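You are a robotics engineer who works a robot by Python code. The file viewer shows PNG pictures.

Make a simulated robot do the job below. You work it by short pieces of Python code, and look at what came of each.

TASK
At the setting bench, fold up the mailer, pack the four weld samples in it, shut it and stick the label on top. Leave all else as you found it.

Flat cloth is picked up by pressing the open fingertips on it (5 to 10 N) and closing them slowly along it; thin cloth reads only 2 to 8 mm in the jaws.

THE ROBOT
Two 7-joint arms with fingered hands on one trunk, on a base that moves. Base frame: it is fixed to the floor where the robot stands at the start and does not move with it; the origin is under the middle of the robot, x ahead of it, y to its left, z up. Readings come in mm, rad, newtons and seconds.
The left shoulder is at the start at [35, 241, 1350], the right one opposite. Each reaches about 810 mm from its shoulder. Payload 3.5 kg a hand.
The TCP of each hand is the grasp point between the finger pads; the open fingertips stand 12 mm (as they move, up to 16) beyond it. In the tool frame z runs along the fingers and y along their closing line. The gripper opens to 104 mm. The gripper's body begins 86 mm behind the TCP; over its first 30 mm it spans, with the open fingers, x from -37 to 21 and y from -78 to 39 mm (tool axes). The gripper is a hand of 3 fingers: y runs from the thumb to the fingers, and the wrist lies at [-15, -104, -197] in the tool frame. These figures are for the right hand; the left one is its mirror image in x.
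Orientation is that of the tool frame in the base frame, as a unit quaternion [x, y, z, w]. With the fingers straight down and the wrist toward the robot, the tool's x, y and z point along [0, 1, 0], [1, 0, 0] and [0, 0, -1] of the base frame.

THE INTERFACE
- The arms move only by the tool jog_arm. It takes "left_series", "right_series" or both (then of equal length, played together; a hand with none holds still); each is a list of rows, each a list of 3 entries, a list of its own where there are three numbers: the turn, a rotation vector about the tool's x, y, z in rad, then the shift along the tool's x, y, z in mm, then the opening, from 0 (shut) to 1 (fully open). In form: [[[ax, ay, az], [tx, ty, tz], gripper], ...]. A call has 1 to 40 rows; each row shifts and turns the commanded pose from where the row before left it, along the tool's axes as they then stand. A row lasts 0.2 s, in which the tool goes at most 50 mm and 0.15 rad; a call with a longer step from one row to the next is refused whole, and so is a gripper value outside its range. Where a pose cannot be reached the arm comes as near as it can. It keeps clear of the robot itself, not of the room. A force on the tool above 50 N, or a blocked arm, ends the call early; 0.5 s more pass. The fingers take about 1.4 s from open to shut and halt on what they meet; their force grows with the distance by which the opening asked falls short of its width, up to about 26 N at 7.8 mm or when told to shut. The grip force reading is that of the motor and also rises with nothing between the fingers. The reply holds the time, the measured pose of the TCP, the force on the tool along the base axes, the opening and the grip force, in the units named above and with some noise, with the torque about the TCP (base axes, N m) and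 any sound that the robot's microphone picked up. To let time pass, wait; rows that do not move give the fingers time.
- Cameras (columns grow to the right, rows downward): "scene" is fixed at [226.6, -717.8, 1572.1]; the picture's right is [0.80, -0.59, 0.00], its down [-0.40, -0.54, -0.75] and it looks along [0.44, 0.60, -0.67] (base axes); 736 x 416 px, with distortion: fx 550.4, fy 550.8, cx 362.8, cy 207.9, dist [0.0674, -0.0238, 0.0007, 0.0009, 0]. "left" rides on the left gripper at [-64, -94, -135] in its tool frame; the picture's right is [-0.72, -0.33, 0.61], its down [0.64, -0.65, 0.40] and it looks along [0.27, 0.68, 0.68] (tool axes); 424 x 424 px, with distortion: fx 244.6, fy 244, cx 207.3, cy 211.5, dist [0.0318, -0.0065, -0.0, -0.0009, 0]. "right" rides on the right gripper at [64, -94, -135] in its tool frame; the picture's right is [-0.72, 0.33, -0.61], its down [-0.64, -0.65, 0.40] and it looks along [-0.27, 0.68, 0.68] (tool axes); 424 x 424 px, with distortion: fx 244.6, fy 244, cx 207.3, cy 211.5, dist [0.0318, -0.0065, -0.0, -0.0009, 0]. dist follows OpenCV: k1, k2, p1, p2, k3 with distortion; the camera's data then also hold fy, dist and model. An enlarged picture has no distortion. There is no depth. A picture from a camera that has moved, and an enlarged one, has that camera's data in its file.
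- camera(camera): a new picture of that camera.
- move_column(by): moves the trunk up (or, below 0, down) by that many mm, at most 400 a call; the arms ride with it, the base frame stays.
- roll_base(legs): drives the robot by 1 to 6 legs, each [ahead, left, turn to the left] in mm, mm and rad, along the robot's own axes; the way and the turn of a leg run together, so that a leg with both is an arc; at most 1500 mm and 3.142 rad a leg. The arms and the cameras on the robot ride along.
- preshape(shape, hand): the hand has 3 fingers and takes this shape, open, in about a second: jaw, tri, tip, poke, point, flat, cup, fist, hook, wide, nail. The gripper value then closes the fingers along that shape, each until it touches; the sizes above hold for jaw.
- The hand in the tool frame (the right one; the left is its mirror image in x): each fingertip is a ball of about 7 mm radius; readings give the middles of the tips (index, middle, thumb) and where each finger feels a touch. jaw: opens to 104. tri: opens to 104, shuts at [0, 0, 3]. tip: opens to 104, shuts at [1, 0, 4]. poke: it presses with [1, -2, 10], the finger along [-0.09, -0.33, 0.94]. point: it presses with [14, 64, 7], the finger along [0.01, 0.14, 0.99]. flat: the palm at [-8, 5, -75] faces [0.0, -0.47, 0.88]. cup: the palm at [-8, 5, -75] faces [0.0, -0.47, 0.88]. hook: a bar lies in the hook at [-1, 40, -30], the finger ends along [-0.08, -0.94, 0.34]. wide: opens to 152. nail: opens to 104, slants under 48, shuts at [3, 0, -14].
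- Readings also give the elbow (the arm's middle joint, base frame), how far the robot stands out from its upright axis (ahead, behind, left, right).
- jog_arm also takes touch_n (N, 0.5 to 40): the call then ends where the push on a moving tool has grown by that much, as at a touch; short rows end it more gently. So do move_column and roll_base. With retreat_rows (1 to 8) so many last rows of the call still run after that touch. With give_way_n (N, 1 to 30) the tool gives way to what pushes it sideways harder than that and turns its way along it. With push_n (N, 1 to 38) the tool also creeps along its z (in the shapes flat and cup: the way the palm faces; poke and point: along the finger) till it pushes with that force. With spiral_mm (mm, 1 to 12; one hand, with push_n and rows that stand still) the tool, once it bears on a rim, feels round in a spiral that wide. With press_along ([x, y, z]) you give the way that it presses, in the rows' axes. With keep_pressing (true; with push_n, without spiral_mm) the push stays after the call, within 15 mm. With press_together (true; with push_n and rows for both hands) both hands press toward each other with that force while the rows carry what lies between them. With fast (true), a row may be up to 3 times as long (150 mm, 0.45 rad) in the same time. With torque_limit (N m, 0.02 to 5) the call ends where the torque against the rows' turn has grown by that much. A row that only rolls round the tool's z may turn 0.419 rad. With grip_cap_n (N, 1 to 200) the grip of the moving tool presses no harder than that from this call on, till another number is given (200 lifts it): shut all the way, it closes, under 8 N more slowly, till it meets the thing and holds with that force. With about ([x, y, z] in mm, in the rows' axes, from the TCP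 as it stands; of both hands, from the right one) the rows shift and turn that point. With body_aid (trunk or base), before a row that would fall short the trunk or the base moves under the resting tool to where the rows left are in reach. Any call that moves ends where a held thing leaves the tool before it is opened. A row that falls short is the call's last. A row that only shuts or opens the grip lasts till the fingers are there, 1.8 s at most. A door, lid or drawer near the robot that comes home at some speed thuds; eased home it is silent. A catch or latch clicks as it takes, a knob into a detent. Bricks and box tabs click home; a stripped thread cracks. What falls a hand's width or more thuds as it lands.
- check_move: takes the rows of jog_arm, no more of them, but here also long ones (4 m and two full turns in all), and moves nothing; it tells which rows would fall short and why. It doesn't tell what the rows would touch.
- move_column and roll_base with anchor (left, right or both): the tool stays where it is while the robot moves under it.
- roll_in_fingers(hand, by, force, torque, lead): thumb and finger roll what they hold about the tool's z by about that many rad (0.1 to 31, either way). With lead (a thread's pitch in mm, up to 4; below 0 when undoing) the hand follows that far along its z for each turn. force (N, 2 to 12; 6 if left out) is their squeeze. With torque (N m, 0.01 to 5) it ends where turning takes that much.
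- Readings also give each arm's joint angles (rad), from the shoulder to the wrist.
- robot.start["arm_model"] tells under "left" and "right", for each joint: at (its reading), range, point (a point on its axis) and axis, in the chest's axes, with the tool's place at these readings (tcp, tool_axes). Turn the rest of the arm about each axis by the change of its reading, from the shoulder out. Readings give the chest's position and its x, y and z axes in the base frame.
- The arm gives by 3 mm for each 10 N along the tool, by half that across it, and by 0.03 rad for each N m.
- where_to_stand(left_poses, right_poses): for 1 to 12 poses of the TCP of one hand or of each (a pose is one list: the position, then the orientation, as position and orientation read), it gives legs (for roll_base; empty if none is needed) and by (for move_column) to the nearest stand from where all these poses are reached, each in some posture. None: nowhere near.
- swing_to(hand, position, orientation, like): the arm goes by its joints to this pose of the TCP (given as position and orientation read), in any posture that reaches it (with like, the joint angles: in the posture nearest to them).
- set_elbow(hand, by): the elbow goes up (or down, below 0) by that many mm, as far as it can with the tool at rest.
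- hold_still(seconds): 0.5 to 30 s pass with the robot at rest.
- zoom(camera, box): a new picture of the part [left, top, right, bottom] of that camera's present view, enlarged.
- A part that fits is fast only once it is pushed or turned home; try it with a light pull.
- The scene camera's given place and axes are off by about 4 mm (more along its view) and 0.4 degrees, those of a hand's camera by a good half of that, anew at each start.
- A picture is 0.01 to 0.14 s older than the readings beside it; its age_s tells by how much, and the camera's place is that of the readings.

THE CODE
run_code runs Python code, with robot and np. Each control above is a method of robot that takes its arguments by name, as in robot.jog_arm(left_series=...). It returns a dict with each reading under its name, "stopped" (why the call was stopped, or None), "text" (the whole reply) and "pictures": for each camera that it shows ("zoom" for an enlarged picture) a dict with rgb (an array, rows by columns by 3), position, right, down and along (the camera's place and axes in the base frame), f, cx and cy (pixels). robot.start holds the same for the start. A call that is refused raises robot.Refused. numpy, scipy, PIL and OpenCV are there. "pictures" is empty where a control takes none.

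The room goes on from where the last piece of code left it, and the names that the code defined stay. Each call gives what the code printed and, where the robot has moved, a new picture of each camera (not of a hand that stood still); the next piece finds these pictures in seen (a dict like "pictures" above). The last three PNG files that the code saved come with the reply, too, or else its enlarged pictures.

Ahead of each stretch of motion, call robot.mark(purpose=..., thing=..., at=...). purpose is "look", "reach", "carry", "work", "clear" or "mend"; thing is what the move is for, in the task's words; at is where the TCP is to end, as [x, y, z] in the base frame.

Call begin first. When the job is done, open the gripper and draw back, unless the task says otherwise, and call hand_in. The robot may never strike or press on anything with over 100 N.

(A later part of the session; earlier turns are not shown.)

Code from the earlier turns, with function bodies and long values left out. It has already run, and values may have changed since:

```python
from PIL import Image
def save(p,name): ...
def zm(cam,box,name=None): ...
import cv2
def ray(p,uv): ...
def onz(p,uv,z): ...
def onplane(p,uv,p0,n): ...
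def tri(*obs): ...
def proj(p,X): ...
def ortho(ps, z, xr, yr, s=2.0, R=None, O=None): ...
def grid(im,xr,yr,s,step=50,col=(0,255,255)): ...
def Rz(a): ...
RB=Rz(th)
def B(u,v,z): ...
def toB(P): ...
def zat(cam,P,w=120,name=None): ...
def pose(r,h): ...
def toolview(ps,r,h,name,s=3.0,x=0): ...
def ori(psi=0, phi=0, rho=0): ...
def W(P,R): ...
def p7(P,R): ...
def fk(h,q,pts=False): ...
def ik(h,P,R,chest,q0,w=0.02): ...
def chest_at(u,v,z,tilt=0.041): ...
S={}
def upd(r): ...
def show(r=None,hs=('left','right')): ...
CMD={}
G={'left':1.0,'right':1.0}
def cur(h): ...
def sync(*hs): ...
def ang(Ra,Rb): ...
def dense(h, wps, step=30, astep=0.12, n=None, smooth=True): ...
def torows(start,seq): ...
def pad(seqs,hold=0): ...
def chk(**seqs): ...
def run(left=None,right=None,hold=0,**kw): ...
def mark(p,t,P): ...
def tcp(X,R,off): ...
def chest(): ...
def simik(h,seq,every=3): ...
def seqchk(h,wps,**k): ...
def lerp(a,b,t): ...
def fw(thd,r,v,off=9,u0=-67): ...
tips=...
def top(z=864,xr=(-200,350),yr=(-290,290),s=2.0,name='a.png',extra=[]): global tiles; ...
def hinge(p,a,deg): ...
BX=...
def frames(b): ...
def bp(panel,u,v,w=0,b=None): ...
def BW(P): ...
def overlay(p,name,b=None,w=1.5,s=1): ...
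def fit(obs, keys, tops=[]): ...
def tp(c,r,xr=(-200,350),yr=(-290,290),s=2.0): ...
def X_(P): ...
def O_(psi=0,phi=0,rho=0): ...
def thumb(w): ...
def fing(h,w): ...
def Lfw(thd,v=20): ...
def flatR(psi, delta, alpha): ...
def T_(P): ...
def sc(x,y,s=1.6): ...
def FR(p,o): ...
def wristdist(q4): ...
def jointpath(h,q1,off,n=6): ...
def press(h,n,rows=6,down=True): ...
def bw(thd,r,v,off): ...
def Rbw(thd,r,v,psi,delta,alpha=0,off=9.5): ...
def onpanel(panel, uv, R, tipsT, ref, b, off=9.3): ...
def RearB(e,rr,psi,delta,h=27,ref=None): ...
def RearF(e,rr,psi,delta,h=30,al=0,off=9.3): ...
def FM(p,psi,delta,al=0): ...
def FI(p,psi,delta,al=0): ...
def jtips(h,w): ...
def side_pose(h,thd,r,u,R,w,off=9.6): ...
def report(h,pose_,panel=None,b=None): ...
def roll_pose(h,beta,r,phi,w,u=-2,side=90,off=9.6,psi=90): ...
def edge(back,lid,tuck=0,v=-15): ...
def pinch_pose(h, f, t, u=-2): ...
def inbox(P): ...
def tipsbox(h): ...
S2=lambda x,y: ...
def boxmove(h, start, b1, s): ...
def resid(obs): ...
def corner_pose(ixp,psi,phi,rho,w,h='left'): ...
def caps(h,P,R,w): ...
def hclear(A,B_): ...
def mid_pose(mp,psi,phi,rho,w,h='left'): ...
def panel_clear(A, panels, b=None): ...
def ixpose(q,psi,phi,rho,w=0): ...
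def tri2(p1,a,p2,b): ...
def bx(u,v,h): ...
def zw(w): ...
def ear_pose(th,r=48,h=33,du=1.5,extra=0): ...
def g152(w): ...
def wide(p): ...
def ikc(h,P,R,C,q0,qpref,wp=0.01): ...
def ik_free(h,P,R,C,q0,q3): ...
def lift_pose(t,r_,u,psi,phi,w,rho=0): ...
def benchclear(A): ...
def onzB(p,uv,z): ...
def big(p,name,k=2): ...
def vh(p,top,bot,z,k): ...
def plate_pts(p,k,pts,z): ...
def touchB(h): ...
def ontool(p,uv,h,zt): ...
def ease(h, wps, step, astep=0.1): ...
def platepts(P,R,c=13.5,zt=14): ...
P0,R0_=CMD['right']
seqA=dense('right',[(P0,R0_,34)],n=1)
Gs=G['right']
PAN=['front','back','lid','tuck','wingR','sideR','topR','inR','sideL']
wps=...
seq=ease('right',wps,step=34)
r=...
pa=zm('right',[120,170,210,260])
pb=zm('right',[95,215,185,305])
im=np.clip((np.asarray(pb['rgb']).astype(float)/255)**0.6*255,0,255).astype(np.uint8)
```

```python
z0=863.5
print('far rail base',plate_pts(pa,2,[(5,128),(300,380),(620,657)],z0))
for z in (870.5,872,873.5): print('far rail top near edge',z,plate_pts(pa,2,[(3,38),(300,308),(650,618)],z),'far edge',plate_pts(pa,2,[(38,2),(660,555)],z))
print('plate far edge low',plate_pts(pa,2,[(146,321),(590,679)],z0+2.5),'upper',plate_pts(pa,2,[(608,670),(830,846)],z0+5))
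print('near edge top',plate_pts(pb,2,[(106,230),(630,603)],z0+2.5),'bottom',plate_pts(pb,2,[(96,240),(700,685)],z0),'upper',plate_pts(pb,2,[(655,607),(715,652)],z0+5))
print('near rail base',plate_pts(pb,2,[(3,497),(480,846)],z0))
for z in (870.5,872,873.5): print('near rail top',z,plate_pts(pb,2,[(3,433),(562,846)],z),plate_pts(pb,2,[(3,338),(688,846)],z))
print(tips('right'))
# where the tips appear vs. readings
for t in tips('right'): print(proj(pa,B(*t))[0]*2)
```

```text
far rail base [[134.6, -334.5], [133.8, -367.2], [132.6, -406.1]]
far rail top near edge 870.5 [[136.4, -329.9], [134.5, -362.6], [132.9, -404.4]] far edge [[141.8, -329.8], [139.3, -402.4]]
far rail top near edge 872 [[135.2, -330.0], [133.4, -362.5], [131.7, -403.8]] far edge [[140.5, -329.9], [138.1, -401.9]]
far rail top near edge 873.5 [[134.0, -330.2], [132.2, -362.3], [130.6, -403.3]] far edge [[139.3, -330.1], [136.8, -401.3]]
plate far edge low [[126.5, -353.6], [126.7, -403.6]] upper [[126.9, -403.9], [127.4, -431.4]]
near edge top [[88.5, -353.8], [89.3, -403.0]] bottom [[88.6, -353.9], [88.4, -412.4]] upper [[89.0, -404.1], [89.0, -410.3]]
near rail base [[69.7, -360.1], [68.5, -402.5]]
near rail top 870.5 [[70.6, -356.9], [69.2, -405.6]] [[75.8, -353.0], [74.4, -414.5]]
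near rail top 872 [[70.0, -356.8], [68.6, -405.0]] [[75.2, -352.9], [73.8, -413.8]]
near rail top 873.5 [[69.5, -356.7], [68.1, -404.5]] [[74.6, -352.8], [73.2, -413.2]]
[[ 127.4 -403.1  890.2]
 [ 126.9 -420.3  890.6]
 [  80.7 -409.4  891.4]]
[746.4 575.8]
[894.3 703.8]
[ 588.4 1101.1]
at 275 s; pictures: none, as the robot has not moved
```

```python
mark('reach','weld sample LAP',(28,-414,863))
r=upd(robot.preshape(shape='wide',hand='right')); sync('right'); G['right']=1.0
show(hs=('right',)); print(r['right_fingertips']); print(tips('right'))
```

```text
t 275.9 stopped: None
right P [ 103.9 -409.   894.7] z [-0. -0. -1.] y [ 1. -0. -0.] F [ 0.5 -0.4  0.7] T [-0.02 -0.03 -0.04] w 148.6 g 0.0
   elbow [-280.2 -433.5 1103.1] q [ 0.39  1.06 -0.29  1.52  0.99 -0.94  0.15]
[[5.9, 80.8, -12.5], [-11.2, 78.7, -10.9], [-0.7, -82.0, -12.8]]
[[ 184.7 -403.3  907.1]
 [ 182.6 -420.4  905.5]
 [  21.9 -409.6  907.6]]
at 276 s; pictures: scene, right
```

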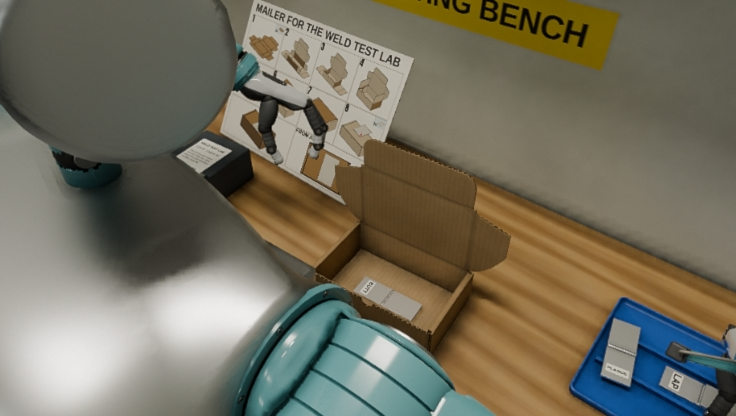

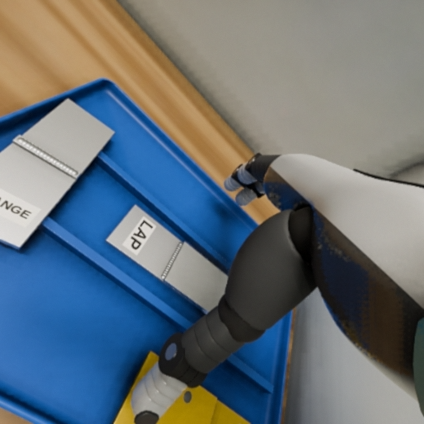

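```python
Rz0=ori(0)
seq=ease('right',[((60,-403,880),Rz0,None),((34,-400,872),Rz0,None),((32,-400,869),Rz0,None)],step=25)
simik('right',seq)
r=chk(right=seq)
if 'every row' in r['text']:
    r=run(right=seq)
    show(hs=('right',)); print(tips('right'))
    if not r['stopped']:
        r=run(right=dense('right',[((32,-400,858),Rz0,None)],step=2),touch_n=2)
        show(hs=('right',)); print(tips('right')); touchB('right')
pz=zat('right',B(108,-395,868),130,'z1.png')
```

```text
0 [  98.1 -408.2  892.7] [ 0.35  1.07 -0.28  1.55  0.98 -0.93  0.17] elb [-285.4 -435.3 1104.7] wr [  -6.1 -422.9 1090.1] 0.0 0.0
3 [  50.6 -401.7  877.7] [ 0.05  1.18 -0.17  1.72  0.96 -0.81  0.31] elb [-327.1 -452.4 1124. ] wr [ -53.8 -416.8 1074.9] 0.0 0.0
5 [  32. -400.  869.] [-0.08  1.21 -0.1   1.78  0.93 -0.76  0.36] elb [-341.6 -456.5 1131.4] wr [ -72.5 -415.1 1066.2] 0.0 0.0
check 6 rows: every row is in reach
right fingertips at the last pose, as now bent (base frame): [[841.0, -659.0, 883.0], [845.0, -676.0, 881.0], [688.0, -711.0, 883.0]]
t 277.6 stopped: None
right P [  31.7 -400.2  868.1] z [-0. -0. -1.] y [ 1. -0. -0.] F [-0.6 -0.3  0. ] T [-0.01 -0.01  0.03] w 151.9 g 0.1
   elbow [-339.3 -457.5 1132.7] q [-0.07  1.21 -0.12  1.77  0.93 -0.75  0.37]
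   > right joints allow a turn about the tool's z of: [1.745, -2.793]
[[ 113.8 -394.8  882.3]
 [ 115.  -411.   881. ]
 [ -52.5 -400.5  883.5]]
STOPPED stopped in row 6 (right hand): the force on the tool changed by as much as was asked; the commanded pose now lies on the row's line, as far along as the tool got
t 279.3 stopped: stopped in row 6 (right hand): the force on the tool changed by as much as was asked; the commanded pose now lies on the row's line, as far along as the tool got
right P [  34.4 -399.3  862.9] z [ 0. -0. -1.] y [ 1. -0.  0.] F [ 0.3 -0.4  0.1] T [0.01 0.03 0.03] w 151.7 g 0.0
   elbow [-340.2 -455.5 1129.1] q [-0.06  1.2  -0.13  1.76  0.92 -0.74  0.36]
   > right joints allow a turn about the tool's z of: [1.745, -2.618]
   > stopped in row 6 (right hand): the force on the tool changed by as much as was asked; the commanded pose now lies on the row's line, as far along as the tool got
[[ 116.4 -393.9  877.3]
 [ 116.7 -410.7  877.7]
 [ -49.9 -399.6  878.1]]
touch []
at 279 s; pictures: scene, right, z1.png
```

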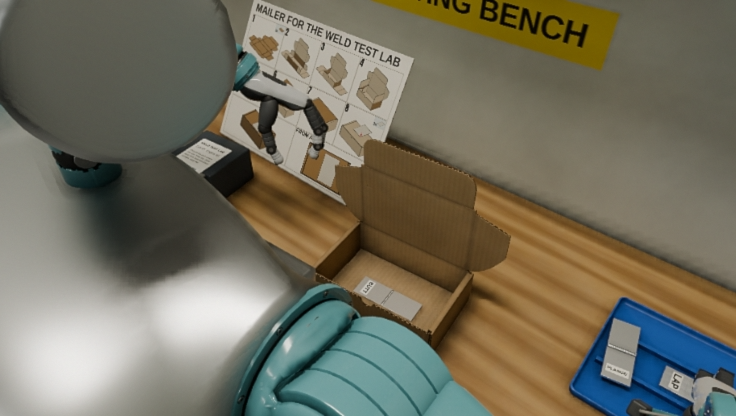

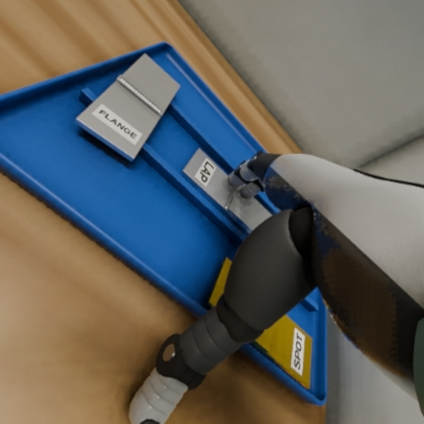

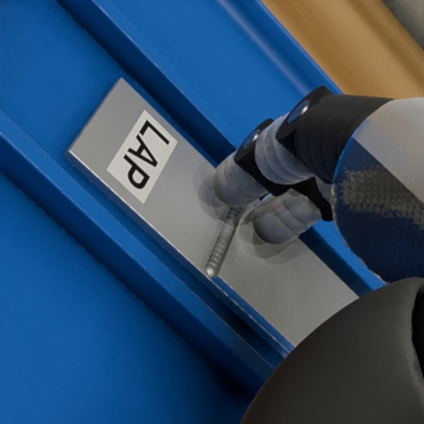

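```python
P,R=CMD['right']
mark('work','weld sample LAP',P+[-7.5,0,0])
seq=[(P,Rz0,1.0),(P,Rz0,1.0)]+dense('right',[(P+[-7.5,0,0],Rz0,None)],n=4)
r=run(right=seq,push_n=3); sync('right')
show(hs=('right',)); print(tips('right')); touchB('right')
pz=zat('right',B(108,-395,868),130); big(pz,'z1.png',2)
```

```text
t 281.0 stopped: None
right P [  26.6 -400.2  862.4] z [ 0.01 -0.   -1.  ] y [ 1.   -0.    0.01] F [1.  1.6 2.4] T [-0.02 -0.26  0.02] w 151.7 g 0.0
   elbow [-344.8 -458.8 1133.6] q [-0.12  1.22 -0.1   1.78  0.92 -0.72  0.38]
   > right_touch: [-, [-8.5, 88.2, -6.5], -]
   > right joints allow a turn about the tool's z of: [1.745, -2.793]
[[ 108.6 -394.7  877.2]
 [ 108.9 -411.5  877.7]
 [ -57.7 -400.4  877.1]]
touch [None, [114.7, -408.9, 869.5], None]
at 281 s; pictures: scene, right, z1.png
```

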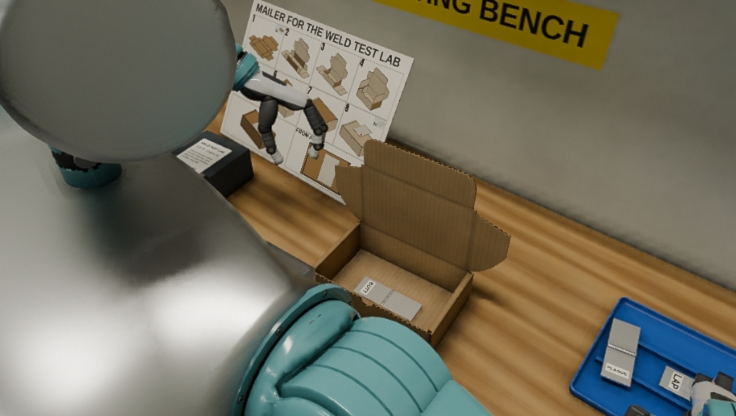

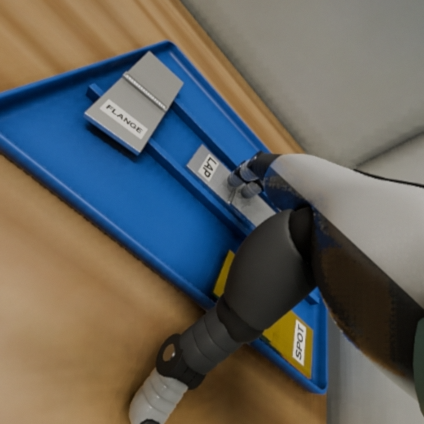

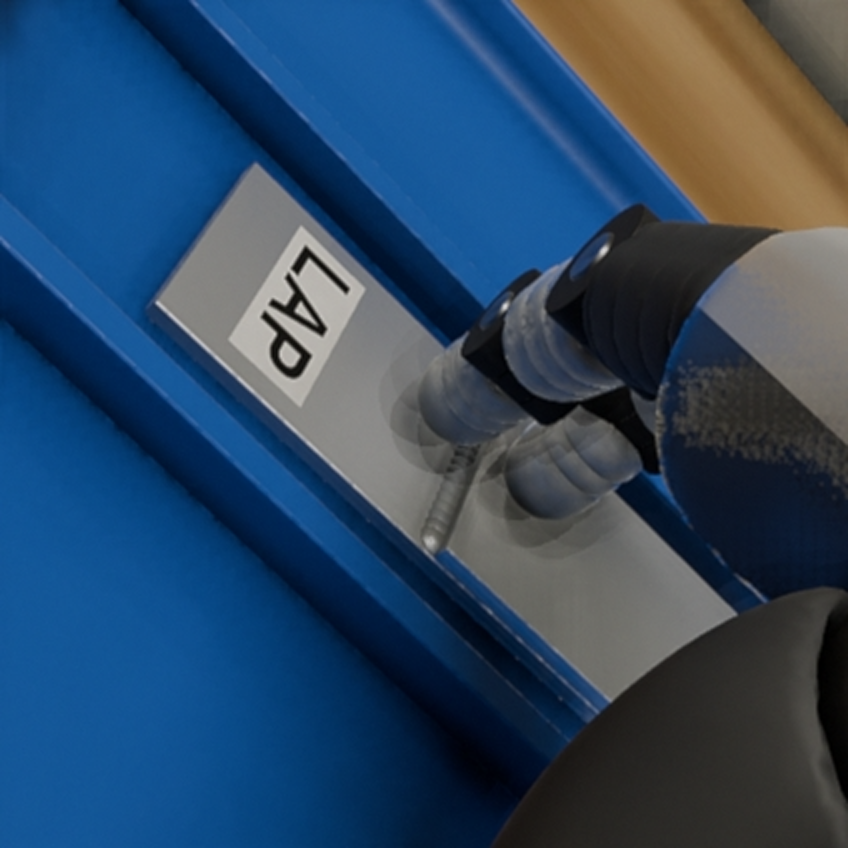

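```python
print('plate corners',plate_pts(pz,2,[(255,161),(155,302),(432,552)],866),'far rail base',plate_pts(pz,2,[(120,2),(440,335)],863.5),'near rail base',plate_pts(pz,2,[(3,315),(500,775)],863.5))
ps=zm('scene',[600,320,736,416],'z1.png')
print(S['r']['right_fingertips'])
```

```text
plate corners [[126.9, -353.8], [88.7, -354.1], [90.1, -404.1]] far rail base [[135.2, -325.3], [132.5, -392.3]] near rail base [[70.8, -341.0], [69.1, -427.3]]
[[5.6, 82.1, -14.3], [-11.2, 82.4, -14.7], [-0.4, -84.2, -15.3]]
at 281 s; pictures: z1.png
```

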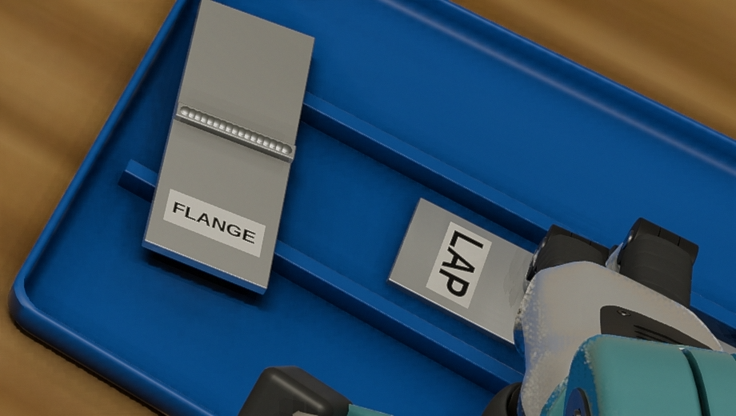

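```python
P,R=cur('right')
mark('mend','weld sample LAP',P+[15,0,-1.5])
v0=-400.5
seq=dense('right',[((P[0]+3,v0,867.5),Rz0,None),((41.3,v0,868),Rz0,None),((41.3,v0,866),Rz0,None)],step=7)
r=run(right=seq)
r=run(right=dense('right',[((41.3,v0,856),Rz0,None)],step=1.5),touch_n=2.5)
show(hs=('right',)); print(tips('right')); touchB('right')
pz=zat('right',B(115,-405,868),90); big(pz,'z1.png',2)
```

```text
STOPPED stopped in row 4 (right hand): the force on the tool changed by as much as was asked; the commanded pose now lies on the row's line, as far along as the tool got
t 283.3 stopped: stopped in row 4 (right hand): the force on the tool changed by as much as was asked; the commanded pose now lies on the row's line, as far along as the tool got
right P [  40.7 -399.3  863.6] z [-0.  0. -1.] y [ 1.    0.01 -0.  ] F [ 0.7 -1.1  2.8] T [-0.02 -0.15  0.02] w 151.8 g 0.0
   elbow [-332.4 -450.5 1122.6] q [ 0.    1.19 -0.17  1.73  0.95 -0.76  0.32]
   > right_touch: [-, [-10.1, 87.3, -7.3], -]
   > right joints allow a turn about the tool's z of: [3.316, -1.92]
   > stopped in row 4 (right hand): the force on the tool changed by as much as was asked; the commanded pose now lies on the row's line, as far along as the tool got
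[[ 122.8 -393.   877.7]
 [ 125.2 -410.   878.2]
 [ -43.4 -400.4  879.1]]
touch [None, [128.1, -408.7, 870.7], None]
at 283 s; pictures: scene, right, z1.png
```

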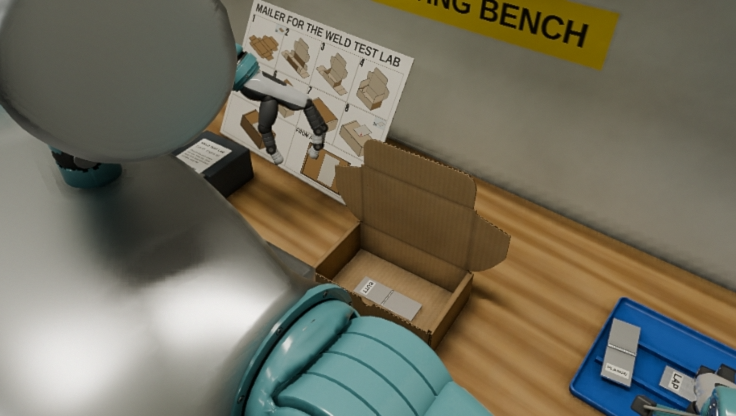

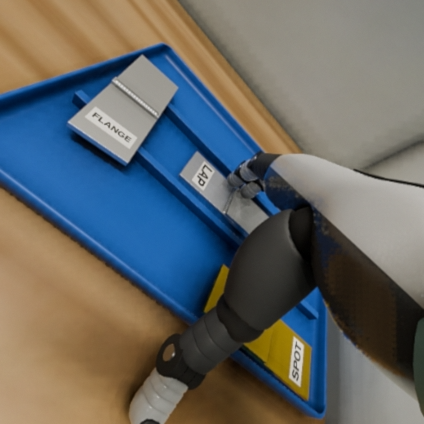

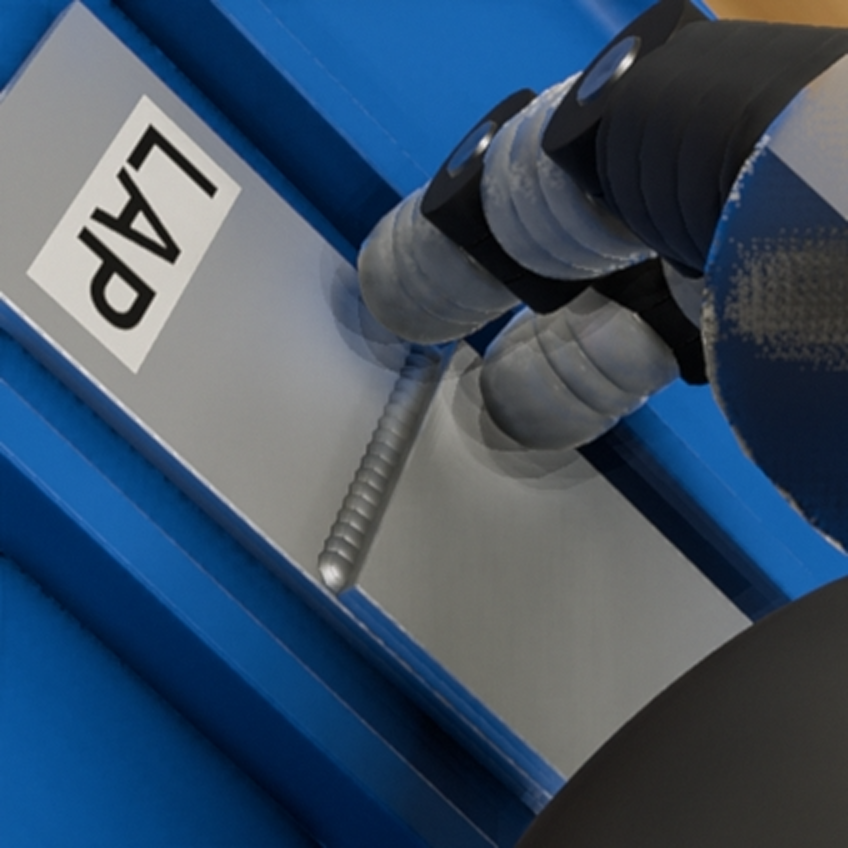

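```python
r=robot.camera(camera='right'); print(r.keys())
def avg(h,n=8):
    Ps=[];Ts=[];Fs=[];Tp=[]
    for i in range(n):
        r=robot.camera(camera=h)
        if h+'_position' not in r: return None
        P,R=pose(r,h); P=toB(P); R=RB.T@R; Ps.append(P); Fs.append(np.array(r[h+'_wrist_force'])@RB)
        Tp.append([P+R@np.array(t) for t in r[h+'_fingertips']])
        Ts.append([[np.nan]*3 if t is None or isinstance(t,str) else P+R@np.array(t) for t in r.get(h+'_touch',[None]*3)])
    print('P',np.mean(Ps,0),'sd',np.std(Ps,0),'F',np.mean(Fs,0)); print('tips',np.mean(Tp,0),np.std(Tp,0).mean()); print('touch',np.mean(Ts,0),np.std(Ts,0))
avg('right')
print('plate far edge',plate_pts(pz,2,[(465,342),(580,450),(750,620)],869.5),plate_pts(pz,2,[(80,2),(355,272)],867))
```

```text
dict_keys(['stopped', 'text', 'taken', 'pictures'])
plate far edge [[127.0, -404.0], [127.5, -421.0], [127.1, -447.8]] [[126.2, -353.5], [125.9, -391.0]]
at 283 s; pictures: none, as the robot has not moved
```

```python
P,R=CMD['right']; print(P)
mark('work','weld sample LAP',(30.5,-400,862))
seq=dense('right',[((30.5,P[1],P[2]),Rz0,None)],n=6)
r=run(right=seq,push_n=3.5); sync('right')
show(hs=('right',)); print(tips('right')); touchB('right')
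pz=zat('right',B(108,-395,868),130); big(pz,'z1.png',2)
```

```text
[  40.7 -399.3  863.6]
t 285.0 stopped: None
right P [  28.9 -401.1  862.5] z [ 0.  0. -1.] y [1. 0. 0.] F [0.7 0.7 3.4] T [-0.06 -0.23  0.02] w 151.8 g 0.0
   elbow [-343.2 -459.4 1133.3] q [-0.08  1.21 -0.12  1.76  0.94 -0.73  0.36]
   > right_touch: [-, [-10.7, 86.9, -5.4], -]
   > right joints allow a turn about the tool's z of: [1.745, -2.618]
[[ 111.  -395.5  877. ]
 [ 112.7 -411.1  876.2]
 [ -55.3 -401.7  877.6]]
touch [None, [115.8, -411.7, 868.0], None]
at 285 s; pictures: scene, right, z1.png
```

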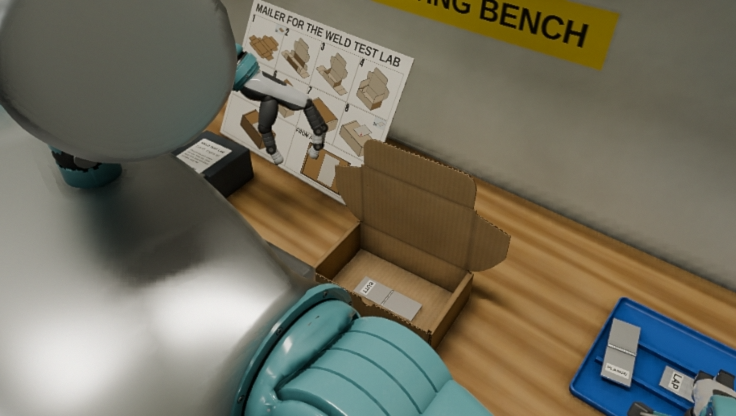

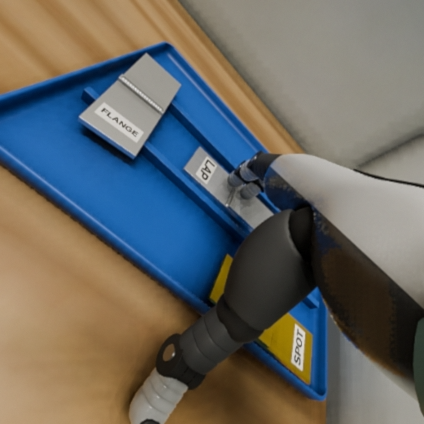

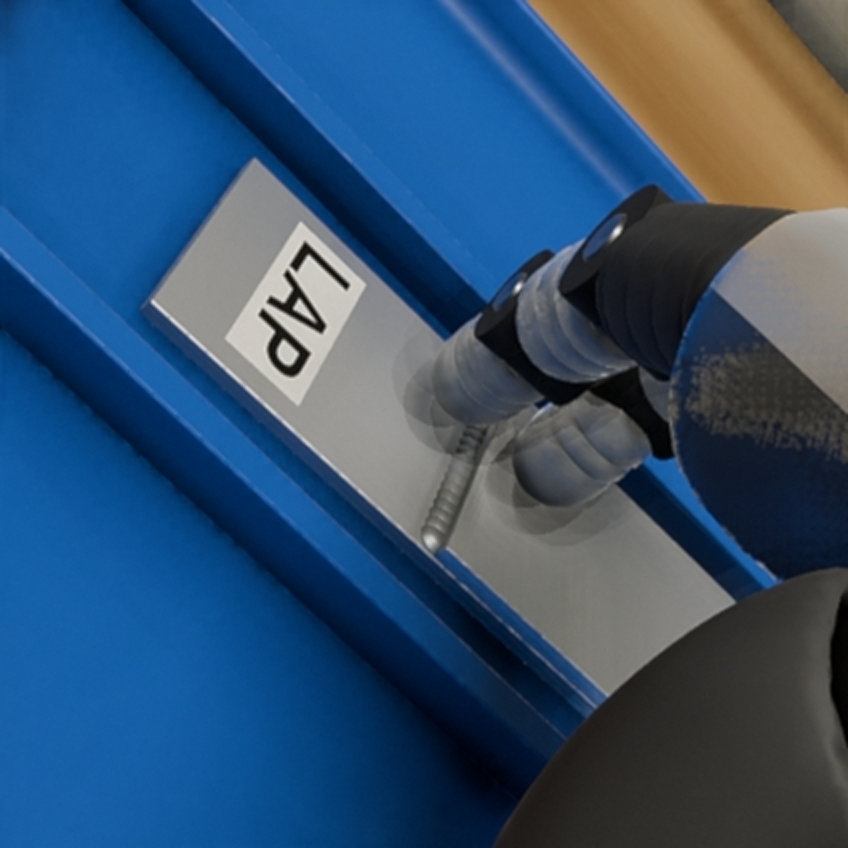

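```python
pl=zat('left',B(105,-405,885),40); big(pl,'z1.png',2)
pl2=zm('left',[165,190,245,270]); big(pl2,'z2.png',2)
pr=zat('right',B(113,-403,877),50); big(pr,'z3.png',2)
for t in tips('right'): print(proj(pr,B(*t))[0]*2, proj(pl,B(*t))[0]*2)
for t in tips('left'): print(proj(pl2,B(*t))[0]*2)
```

```text
[329.3 364.3] [351.3 560.2]
[526.4 545.9] [374.4 502.6]
[-1105.6  4183.1] [2185.2  348. ]
[508.3 424.5]
[351.2 560. ]
[ 743.7 1139.5]
at 285 s; pictures: z1.png, z2.png, z3.png
```

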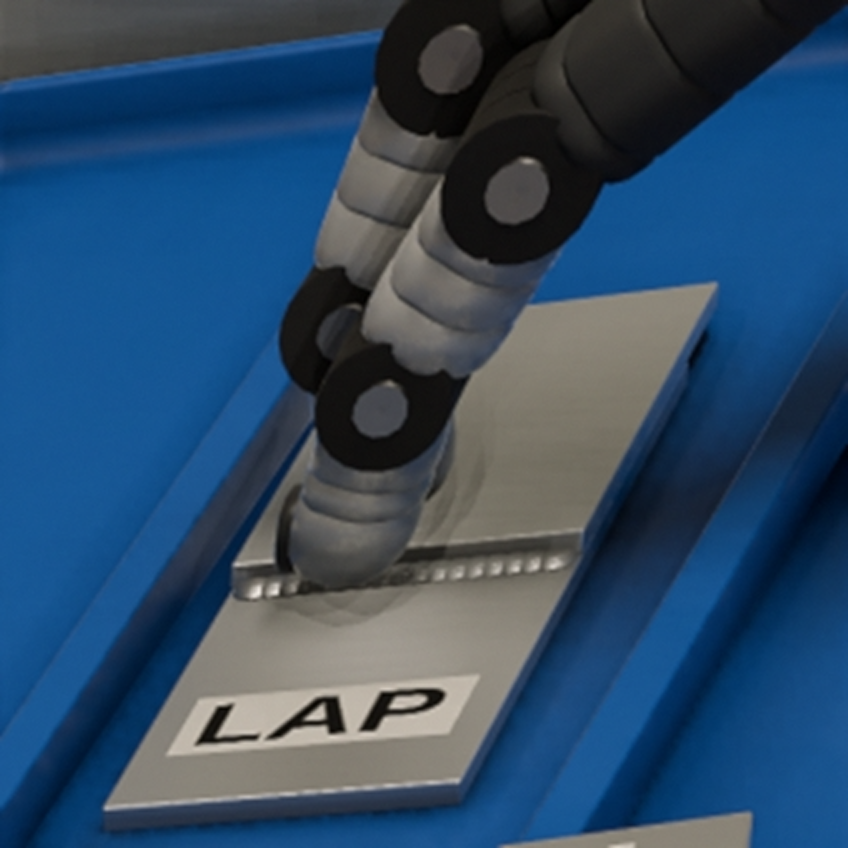

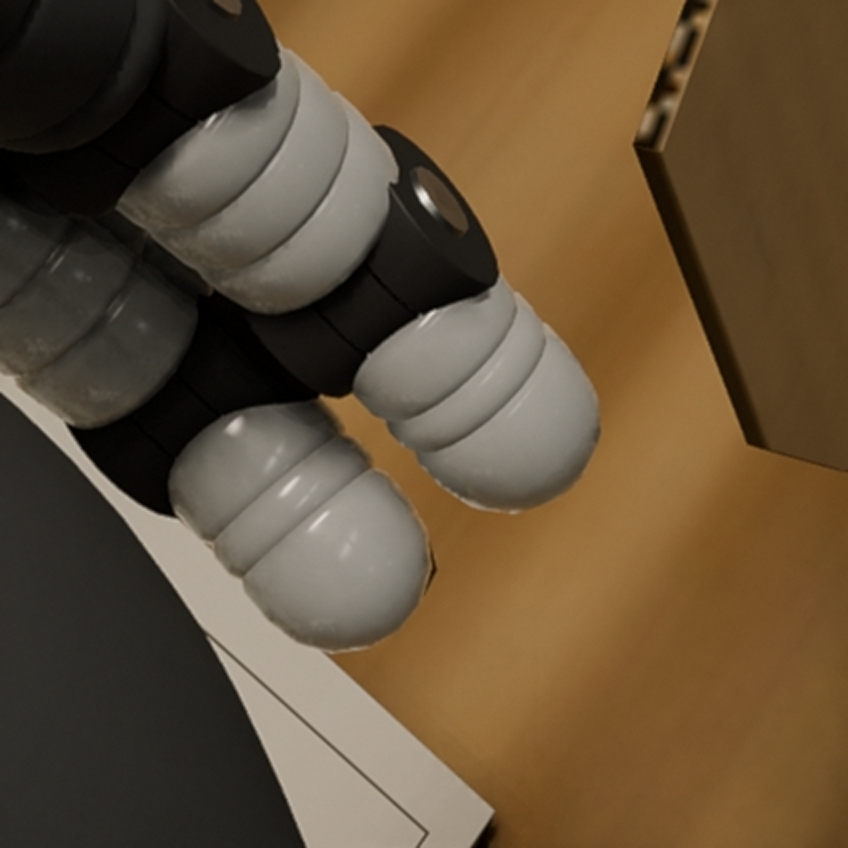

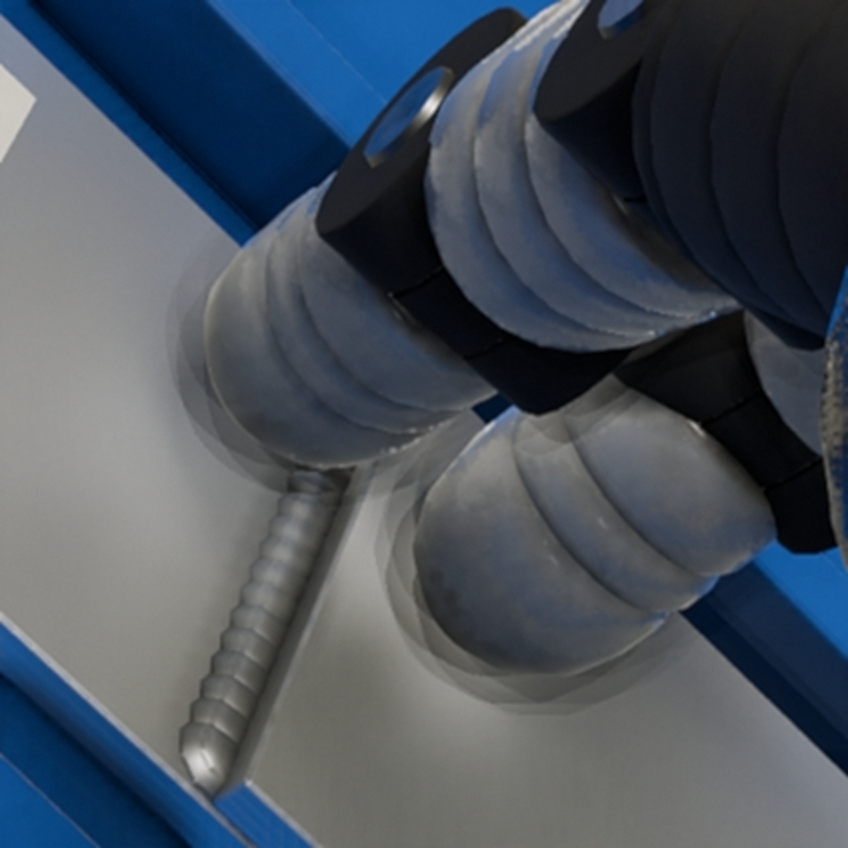

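```python
print('plate corners',plate_pts(pz,2,[(255,157),(146,302),(432,552)],866))
pl=zat('left',B(18,-470,868),45); big(pl,'z1.png',2)
pr=zm('right',[235,295,335,395]); big(pr,'z2.png',2)
pr2=zm('right',[180,225,260,305]); big(pr2,'z3.png',2)
```

```text
plate corners [[128.9, -353.6], [89.8, -353.4], [91.6, -404.1]]
at 285 s; pictures: z1.png, z2.png, z3.png
```

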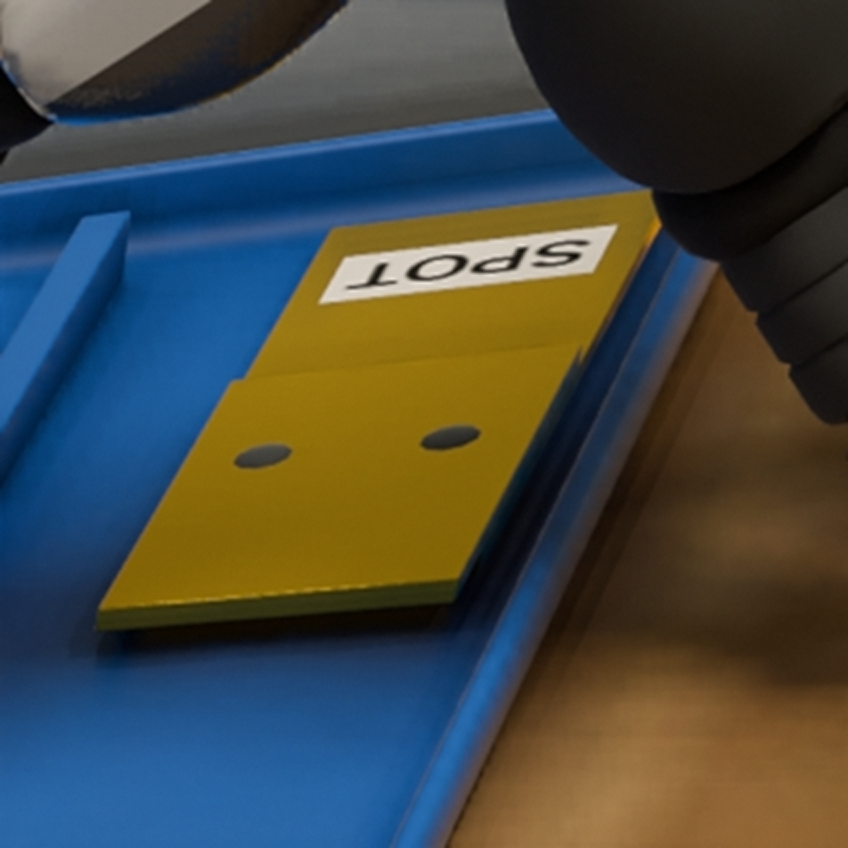

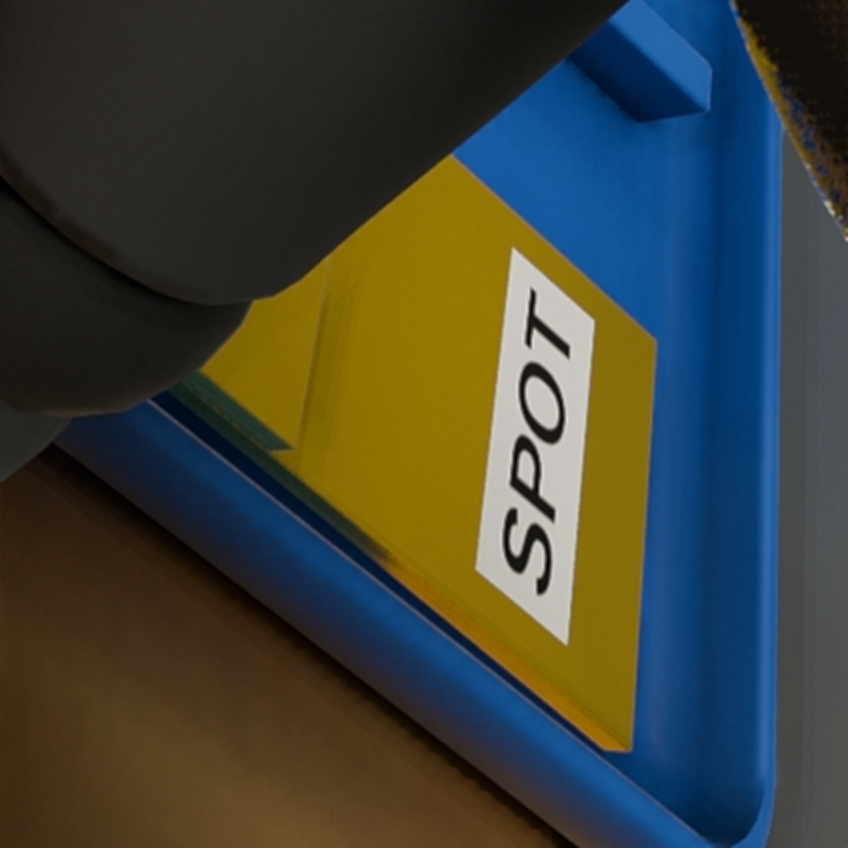

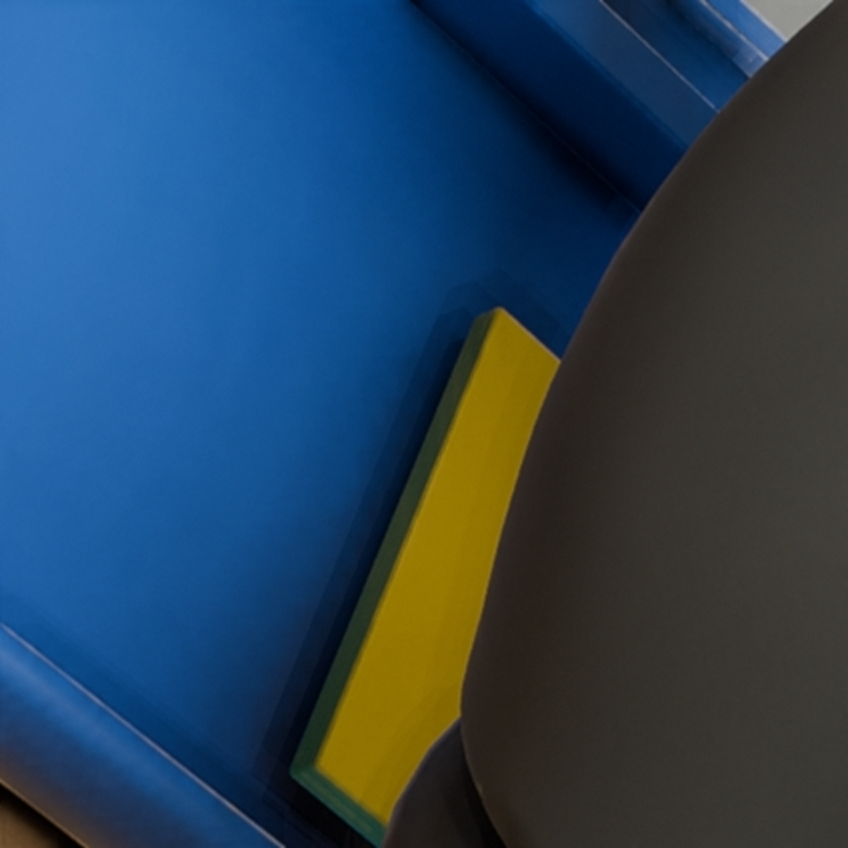

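```python
for z in (869.5,871.5,873.5,875.5):
    print(z,'rim R',plate_pts(pr2,2,[(3,627),(285,848)],z),plate_pts(pr,2,[(150,400),(715,848)],z),' rim L',plate_pts(pl,2,[(397,835),(520,580),(675,255)],z))
for z in (867.5,869.5,871.5):
    print(z,'SPOT R',plate_pts(pr2,2,[(314,765),(500,307)],z),plate_pts(pr,2,[(296,448)],z),' L',plate_pts(pl,2,[(458,580),(100,612),(582,345)],z))
print('lower',plate_pts(pr,2,[(633,733),(657,341)],867))
for z in (870.5,872.5): print('right rim',plate_pts(pr,2,[(773,780),(778,130)],z),'foot',plate_pts(pr,2,[(715,780),(720,200)],864.5))
print('rail end',plate_pts(pr,2,[(641,121),(570,60)],864.5))
pl3=zat('left',B(105,-405,885),40)
print('LAP L',plate_pts(pl3,2,[(233,565),(582,530),(716,283)],869.5),plate_pts(pl3,2,[(105,808),(462,782)],867))
for z in (870.5,872.5): print('far rail top inner L',plate_pts(pl3,2,[(5,812),(300,395)],z),'near rail inner',plate_pts(pl3,2,[(535,830),(845,300)],z))
```

```text
869.5 rim R [[4.1, -393.5], [3.5, -416.4]] [[2.3, -459.7], [0.1, -534.6]]  rim L [[3.9, -363.7], [2.3, -424.1], [0.2, -509.5]]
871.5 rim R [[3.0, -392.6], [2.5, -415.2]] [[1.3, -457.9], [-0.9, -531.6]]  rim L [[3.5, -359.6], [1.9, -419.6], [-0.2, -504.5]]
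873.5 rim R [[2.0, -391.8], [1.5, -414.0]] [[0.3, -456.0], [-1.9, -528.6]]  rim L [[3.1, -355.4], [1.5, -415.1], [-0.6, -499.4]]
875.5 rim R [[0.9, -390.9], [0.4, -412.7]] [[-0.8, -454.1], [-2.9, -525.6]]  rim L [[2.6, -351.3], [1.0, -410.6], [-1.0, -494.4]]
867.5 SPOT R [[10.2, -417.5], [48.8, -419.3]] [[7.7, -478.6]]  L [[9.3, -430.2], [47.5, -431.4], [6.8, -491.5]]
869.5 SPOT R [[9.1, -416.3], [47.1, -418.0]] [[6.6, -476.5]]  L [[8.9, -425.7], [46.8, -426.9], [6.3, -486.6]]
871.5 SPOT R [[8.0, -415.1], [45.4, -416.8]] [[5.5, -474.4]]  L [[8.4, -421.2], [46.1, -422.4], [5.9, -481.7]]
lower [[5.5, -526.0], [41.8, -527.5]]
right rim [[8.3, -541.7], [73.4, -543.0]] foot [[8.0, -542.0], [65.0, -541.5]]
right rim [[7.1, -538.6], [71.3, -539.8]] foot [[8.0, -542.0], [65.0, -541.5]]
rail end [[66.1, -526.9], [66.0, -514.2]]
LAP L [[129.0, -413.7], [90.9, -414.0], [91.5, -474.8]] [[128.1, -361.8], [89.9, -361.7]]
far rail top inner L [[137.3, -355.4], [133.0, -454.9]] near rail inner [[77.8, -342.8], [75.2, -463.7]]
far rail top inner L [[136.0, -351.3], [131.7, -450.2]] near rail inner [[76.9, -338.8], [74.3, -459.0]]
at 285 s; pictures: 601_zoom.png
```

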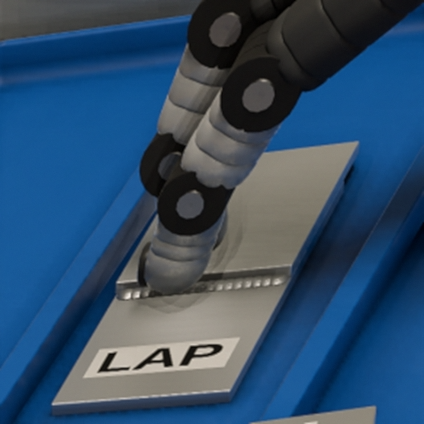

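```python
P,R=cur('right')
mark('mend','weld sample LAP',(188,-412,870))
wv=g152(134)
seq=ease('right',[((P[0]+4,-402,876),Rz0,None),((70,-405,884),Rz0,g152(146)),((160,-411,888),Rz0,wv),((186,-412,883),Rz0,wv),((187,-412,876),Rz0,wv)],step=30)
r=chk(right=seq)
if 'every row' in r['text']:
    r=run(right=seq)
    show(hs=('right',)); print(tips('right'))
pl=zat('left',B(110,-410,890),60); big(pl,'z1.png',2)
```

```text
check 8 rows: every row is in reach
right fingertips at the last pose, as now bent (base frame): [[996.0, -627.0, 887.0], [1001.0, -643.0, 887.0], [838.0, -679.0, 890.0]]
t 287.0 stopped: None
right P [ 186.  -410.5  872.9] z [-0.01 -0.   -1.  ] y [ 1.   -0.   -0.01] F [ 1.2 -0.2 -0.4] T [-0.   -0.01 -0.01] w 133.3 g 0.1
   elbow [-192.6 -378.4 1090.6] q [ 0.78  0.79 -0.44  1.03  0.93 -0.94 -0.1 ]
   > right joints allow a turn about the tool's z of: [1.571, -0.524]
[[ 257.  -404.5  877.2]
 [ 258.9 -421.6  877.1]
 [ 114.3 -411.1  879.7]]
at 287 s; pictures: scene, right, z1.png
```

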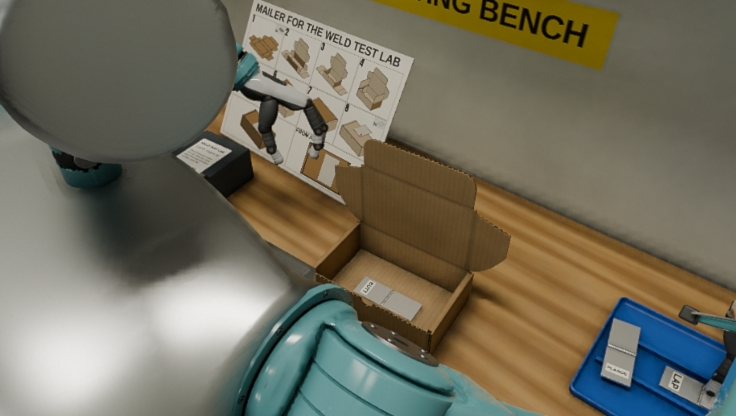

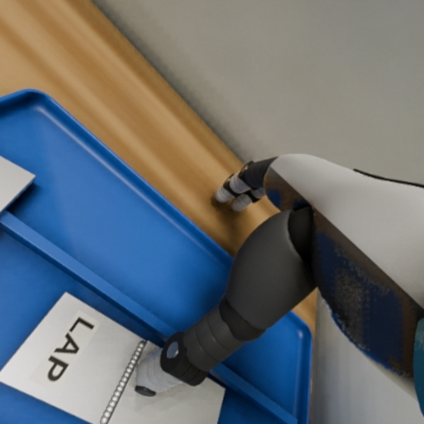

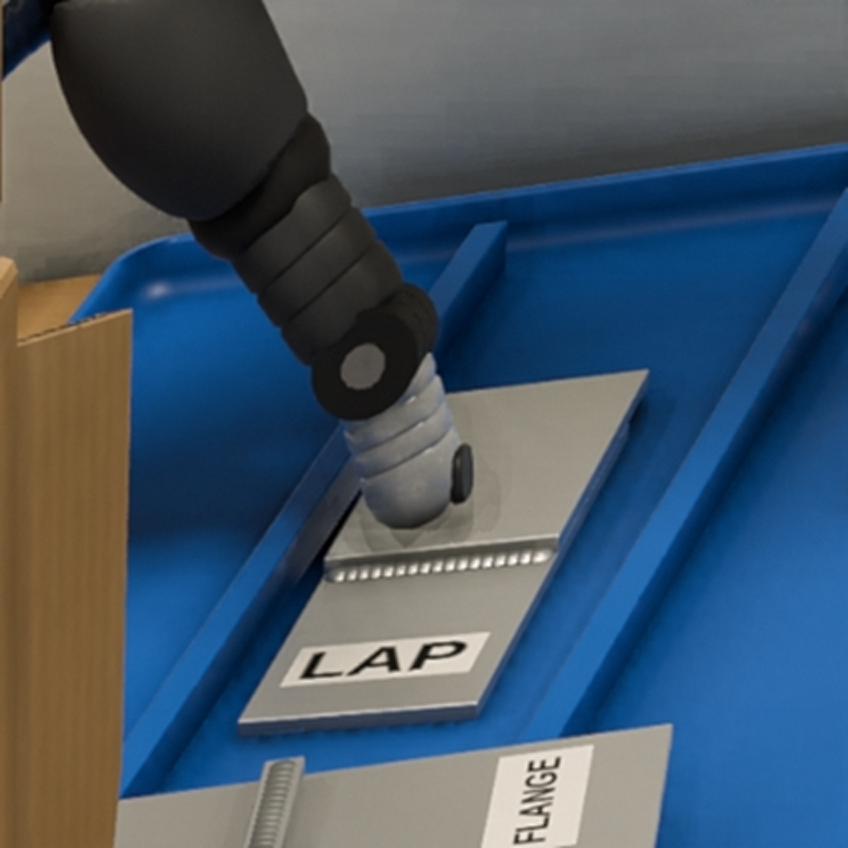

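```python
sync('right'); P,R=CMD['right']
R1=ori(0,1.5)
r=run(right=dense('right',[(P+[0,0,-10],R1,None)],step=2),touch_n=2)
show(hs=('right',)); print(tips('right')); touchB('right')
P,R=CMD['right']
mark('work','weld sample LAP',P+[-7.5,0,0])
seq=[(P,R,G['right'])]+dense('right',[(P+[-7.5,0,0],R,None)],n=4)
r=run(right=seq,push_n=3); sync('right')
show(hs=('right',)); print(tips('right')); touchB('right')
pl=zat('left',B(110,-410,890),60); big(pl,'z1.png',2)
```

```text
STOPPED stopped in row 5 (right hand): the force on the tool changed by as much as was asked; the commanded pose now lies on the row's line, as far along as the tool got
t 288.4 stopped: stopped in row 5 (right hand): the force on the tool changed by as much as was asked; the commanded pose now lies on the row's line, as far along as the tool got
right P [ 186.9 -411.8  870. ] z [ 0.01  0.   -1.  ] y [ 1.   -0.01  0.01] F [ 0.4 -1.3  1.5] T [ 0.03  0.05 -0.01] w 134.2 g 0.2
   elbow [-199.5 -380.7 1088.3] q [ 0.76  0.79 -0.43  1.03  0.94 -0.91 -0.11]
   > right_touch: [-, -, [0.1, -75.3, -1.3]]
   > right joints allow a turn about the tool's z of: [1.571, -0.524]
   > stopped in row 5 (right hand): the force on the tool changed by as much as was asked; the commanded pose now lies on the row's line, as far along as the tool got
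[[ 260.  -406.8  878.4]
 [ 260.  -424.   876.6]
 [ 111.5 -410.8  875.6]]
touch [None, None, [111.6, -411.2, 870.3]]
t 289.8 stopped: None
right P [ 180.1 -410.2  869.4] z [ 0.01  0.   -1.  ] y [ 1.   -0.01  0.01] F [ 0.8 -0.   2.3] T [0.02 0.16 0.01] w 134.2 g 0.0
   elbow [-204.  -382.7 1086.2] q [ 0.73  0.81 -0.42  1.07  0.94 -0.92 -0.09]
   > right_touch: [-, -, [-0.2, -74.7, -1.1]]
   > right joints allow a turn about the tool's z of: [1.745, -0.524]
[[ 253.2 -405.3  877.5]
 [ 253.2 -422.5  875.7]
 [ 104.7 -409.1  875.3]]
touch [None, None, [105.4, -409.9, 869.8]]
at 290 s; pictures: scene, right, z1.png
```

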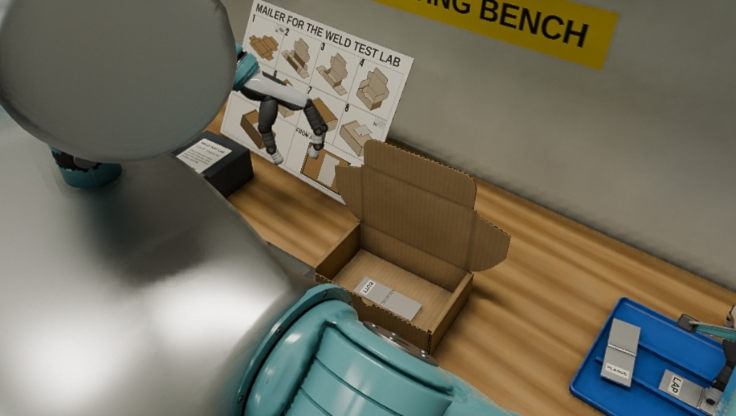

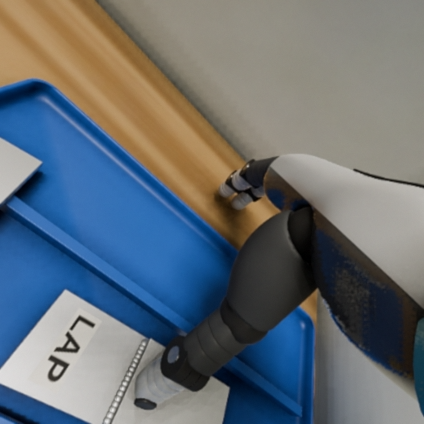

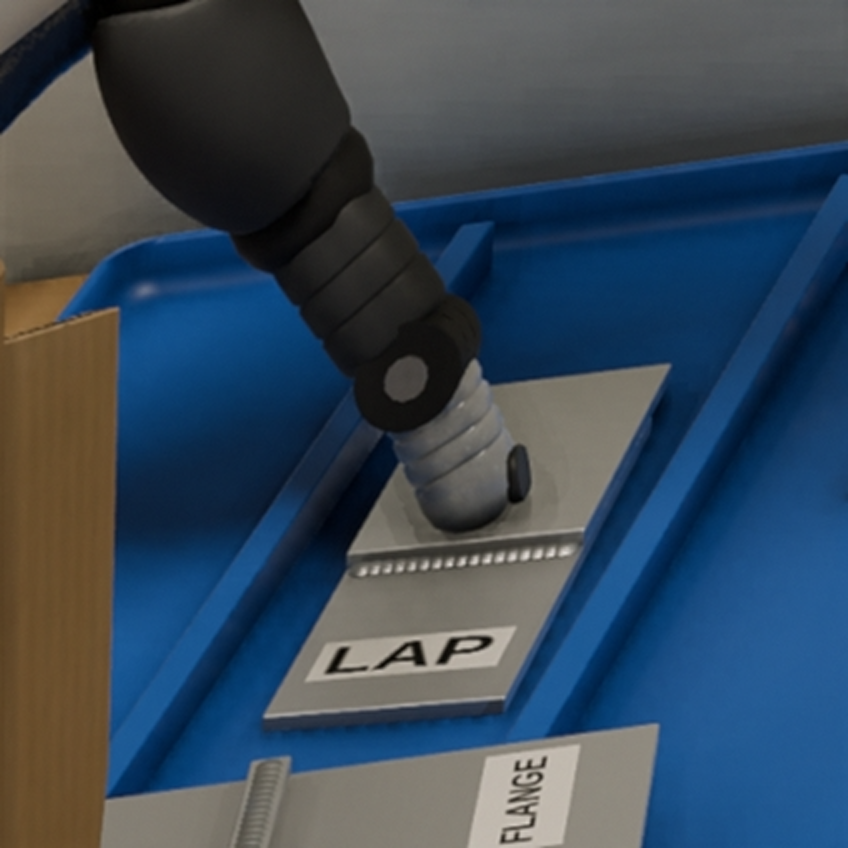

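```python
pr=zm('right',[0,270,154,424]); big(pr,'z2.png',2)
k=848/154.
def fr(x,y): return ((x-0)*k,(y-270)*k)
pp=robot.camera(camera='right')['pictures']['right']
print([np.round(onzB(pp,uv,z)[:2],1).tolist() for uv,z in (((65,289),867),((150,338),869.5),((229,388),869.5))])
P,R=cur('right')
mark('reach','weld sample LAP',(103.8,-416,879))
seq=ease('right',[(P+[-1,0,10],ori(0,1),g152(128)),((160,-413,897),ori(0),g152(100)),((125,-415,903),ori(0),g152(60)),((106,-416,900),ori(0),g152(33)),((103.8,-416,892),ori(0),g152(29))],step=20)
print([round(g*152) for _,_,g in seq])
r=chk(right=seq)
```

```text
[[120.2, -354.2], [120.9, -404.3], [121.1, -464.8]]
[130, 117, 96, 74, 49, 33, 29]
check 7 rows: every row is in reach
right fingertips at the last pose, as now bent (base frame): [[907.0, -658.0, 898.0], [913.0, -674.0, 897.0], [767.0, -707.0, 898.0]]
at 290 s; pictures: scene, z2.png
```

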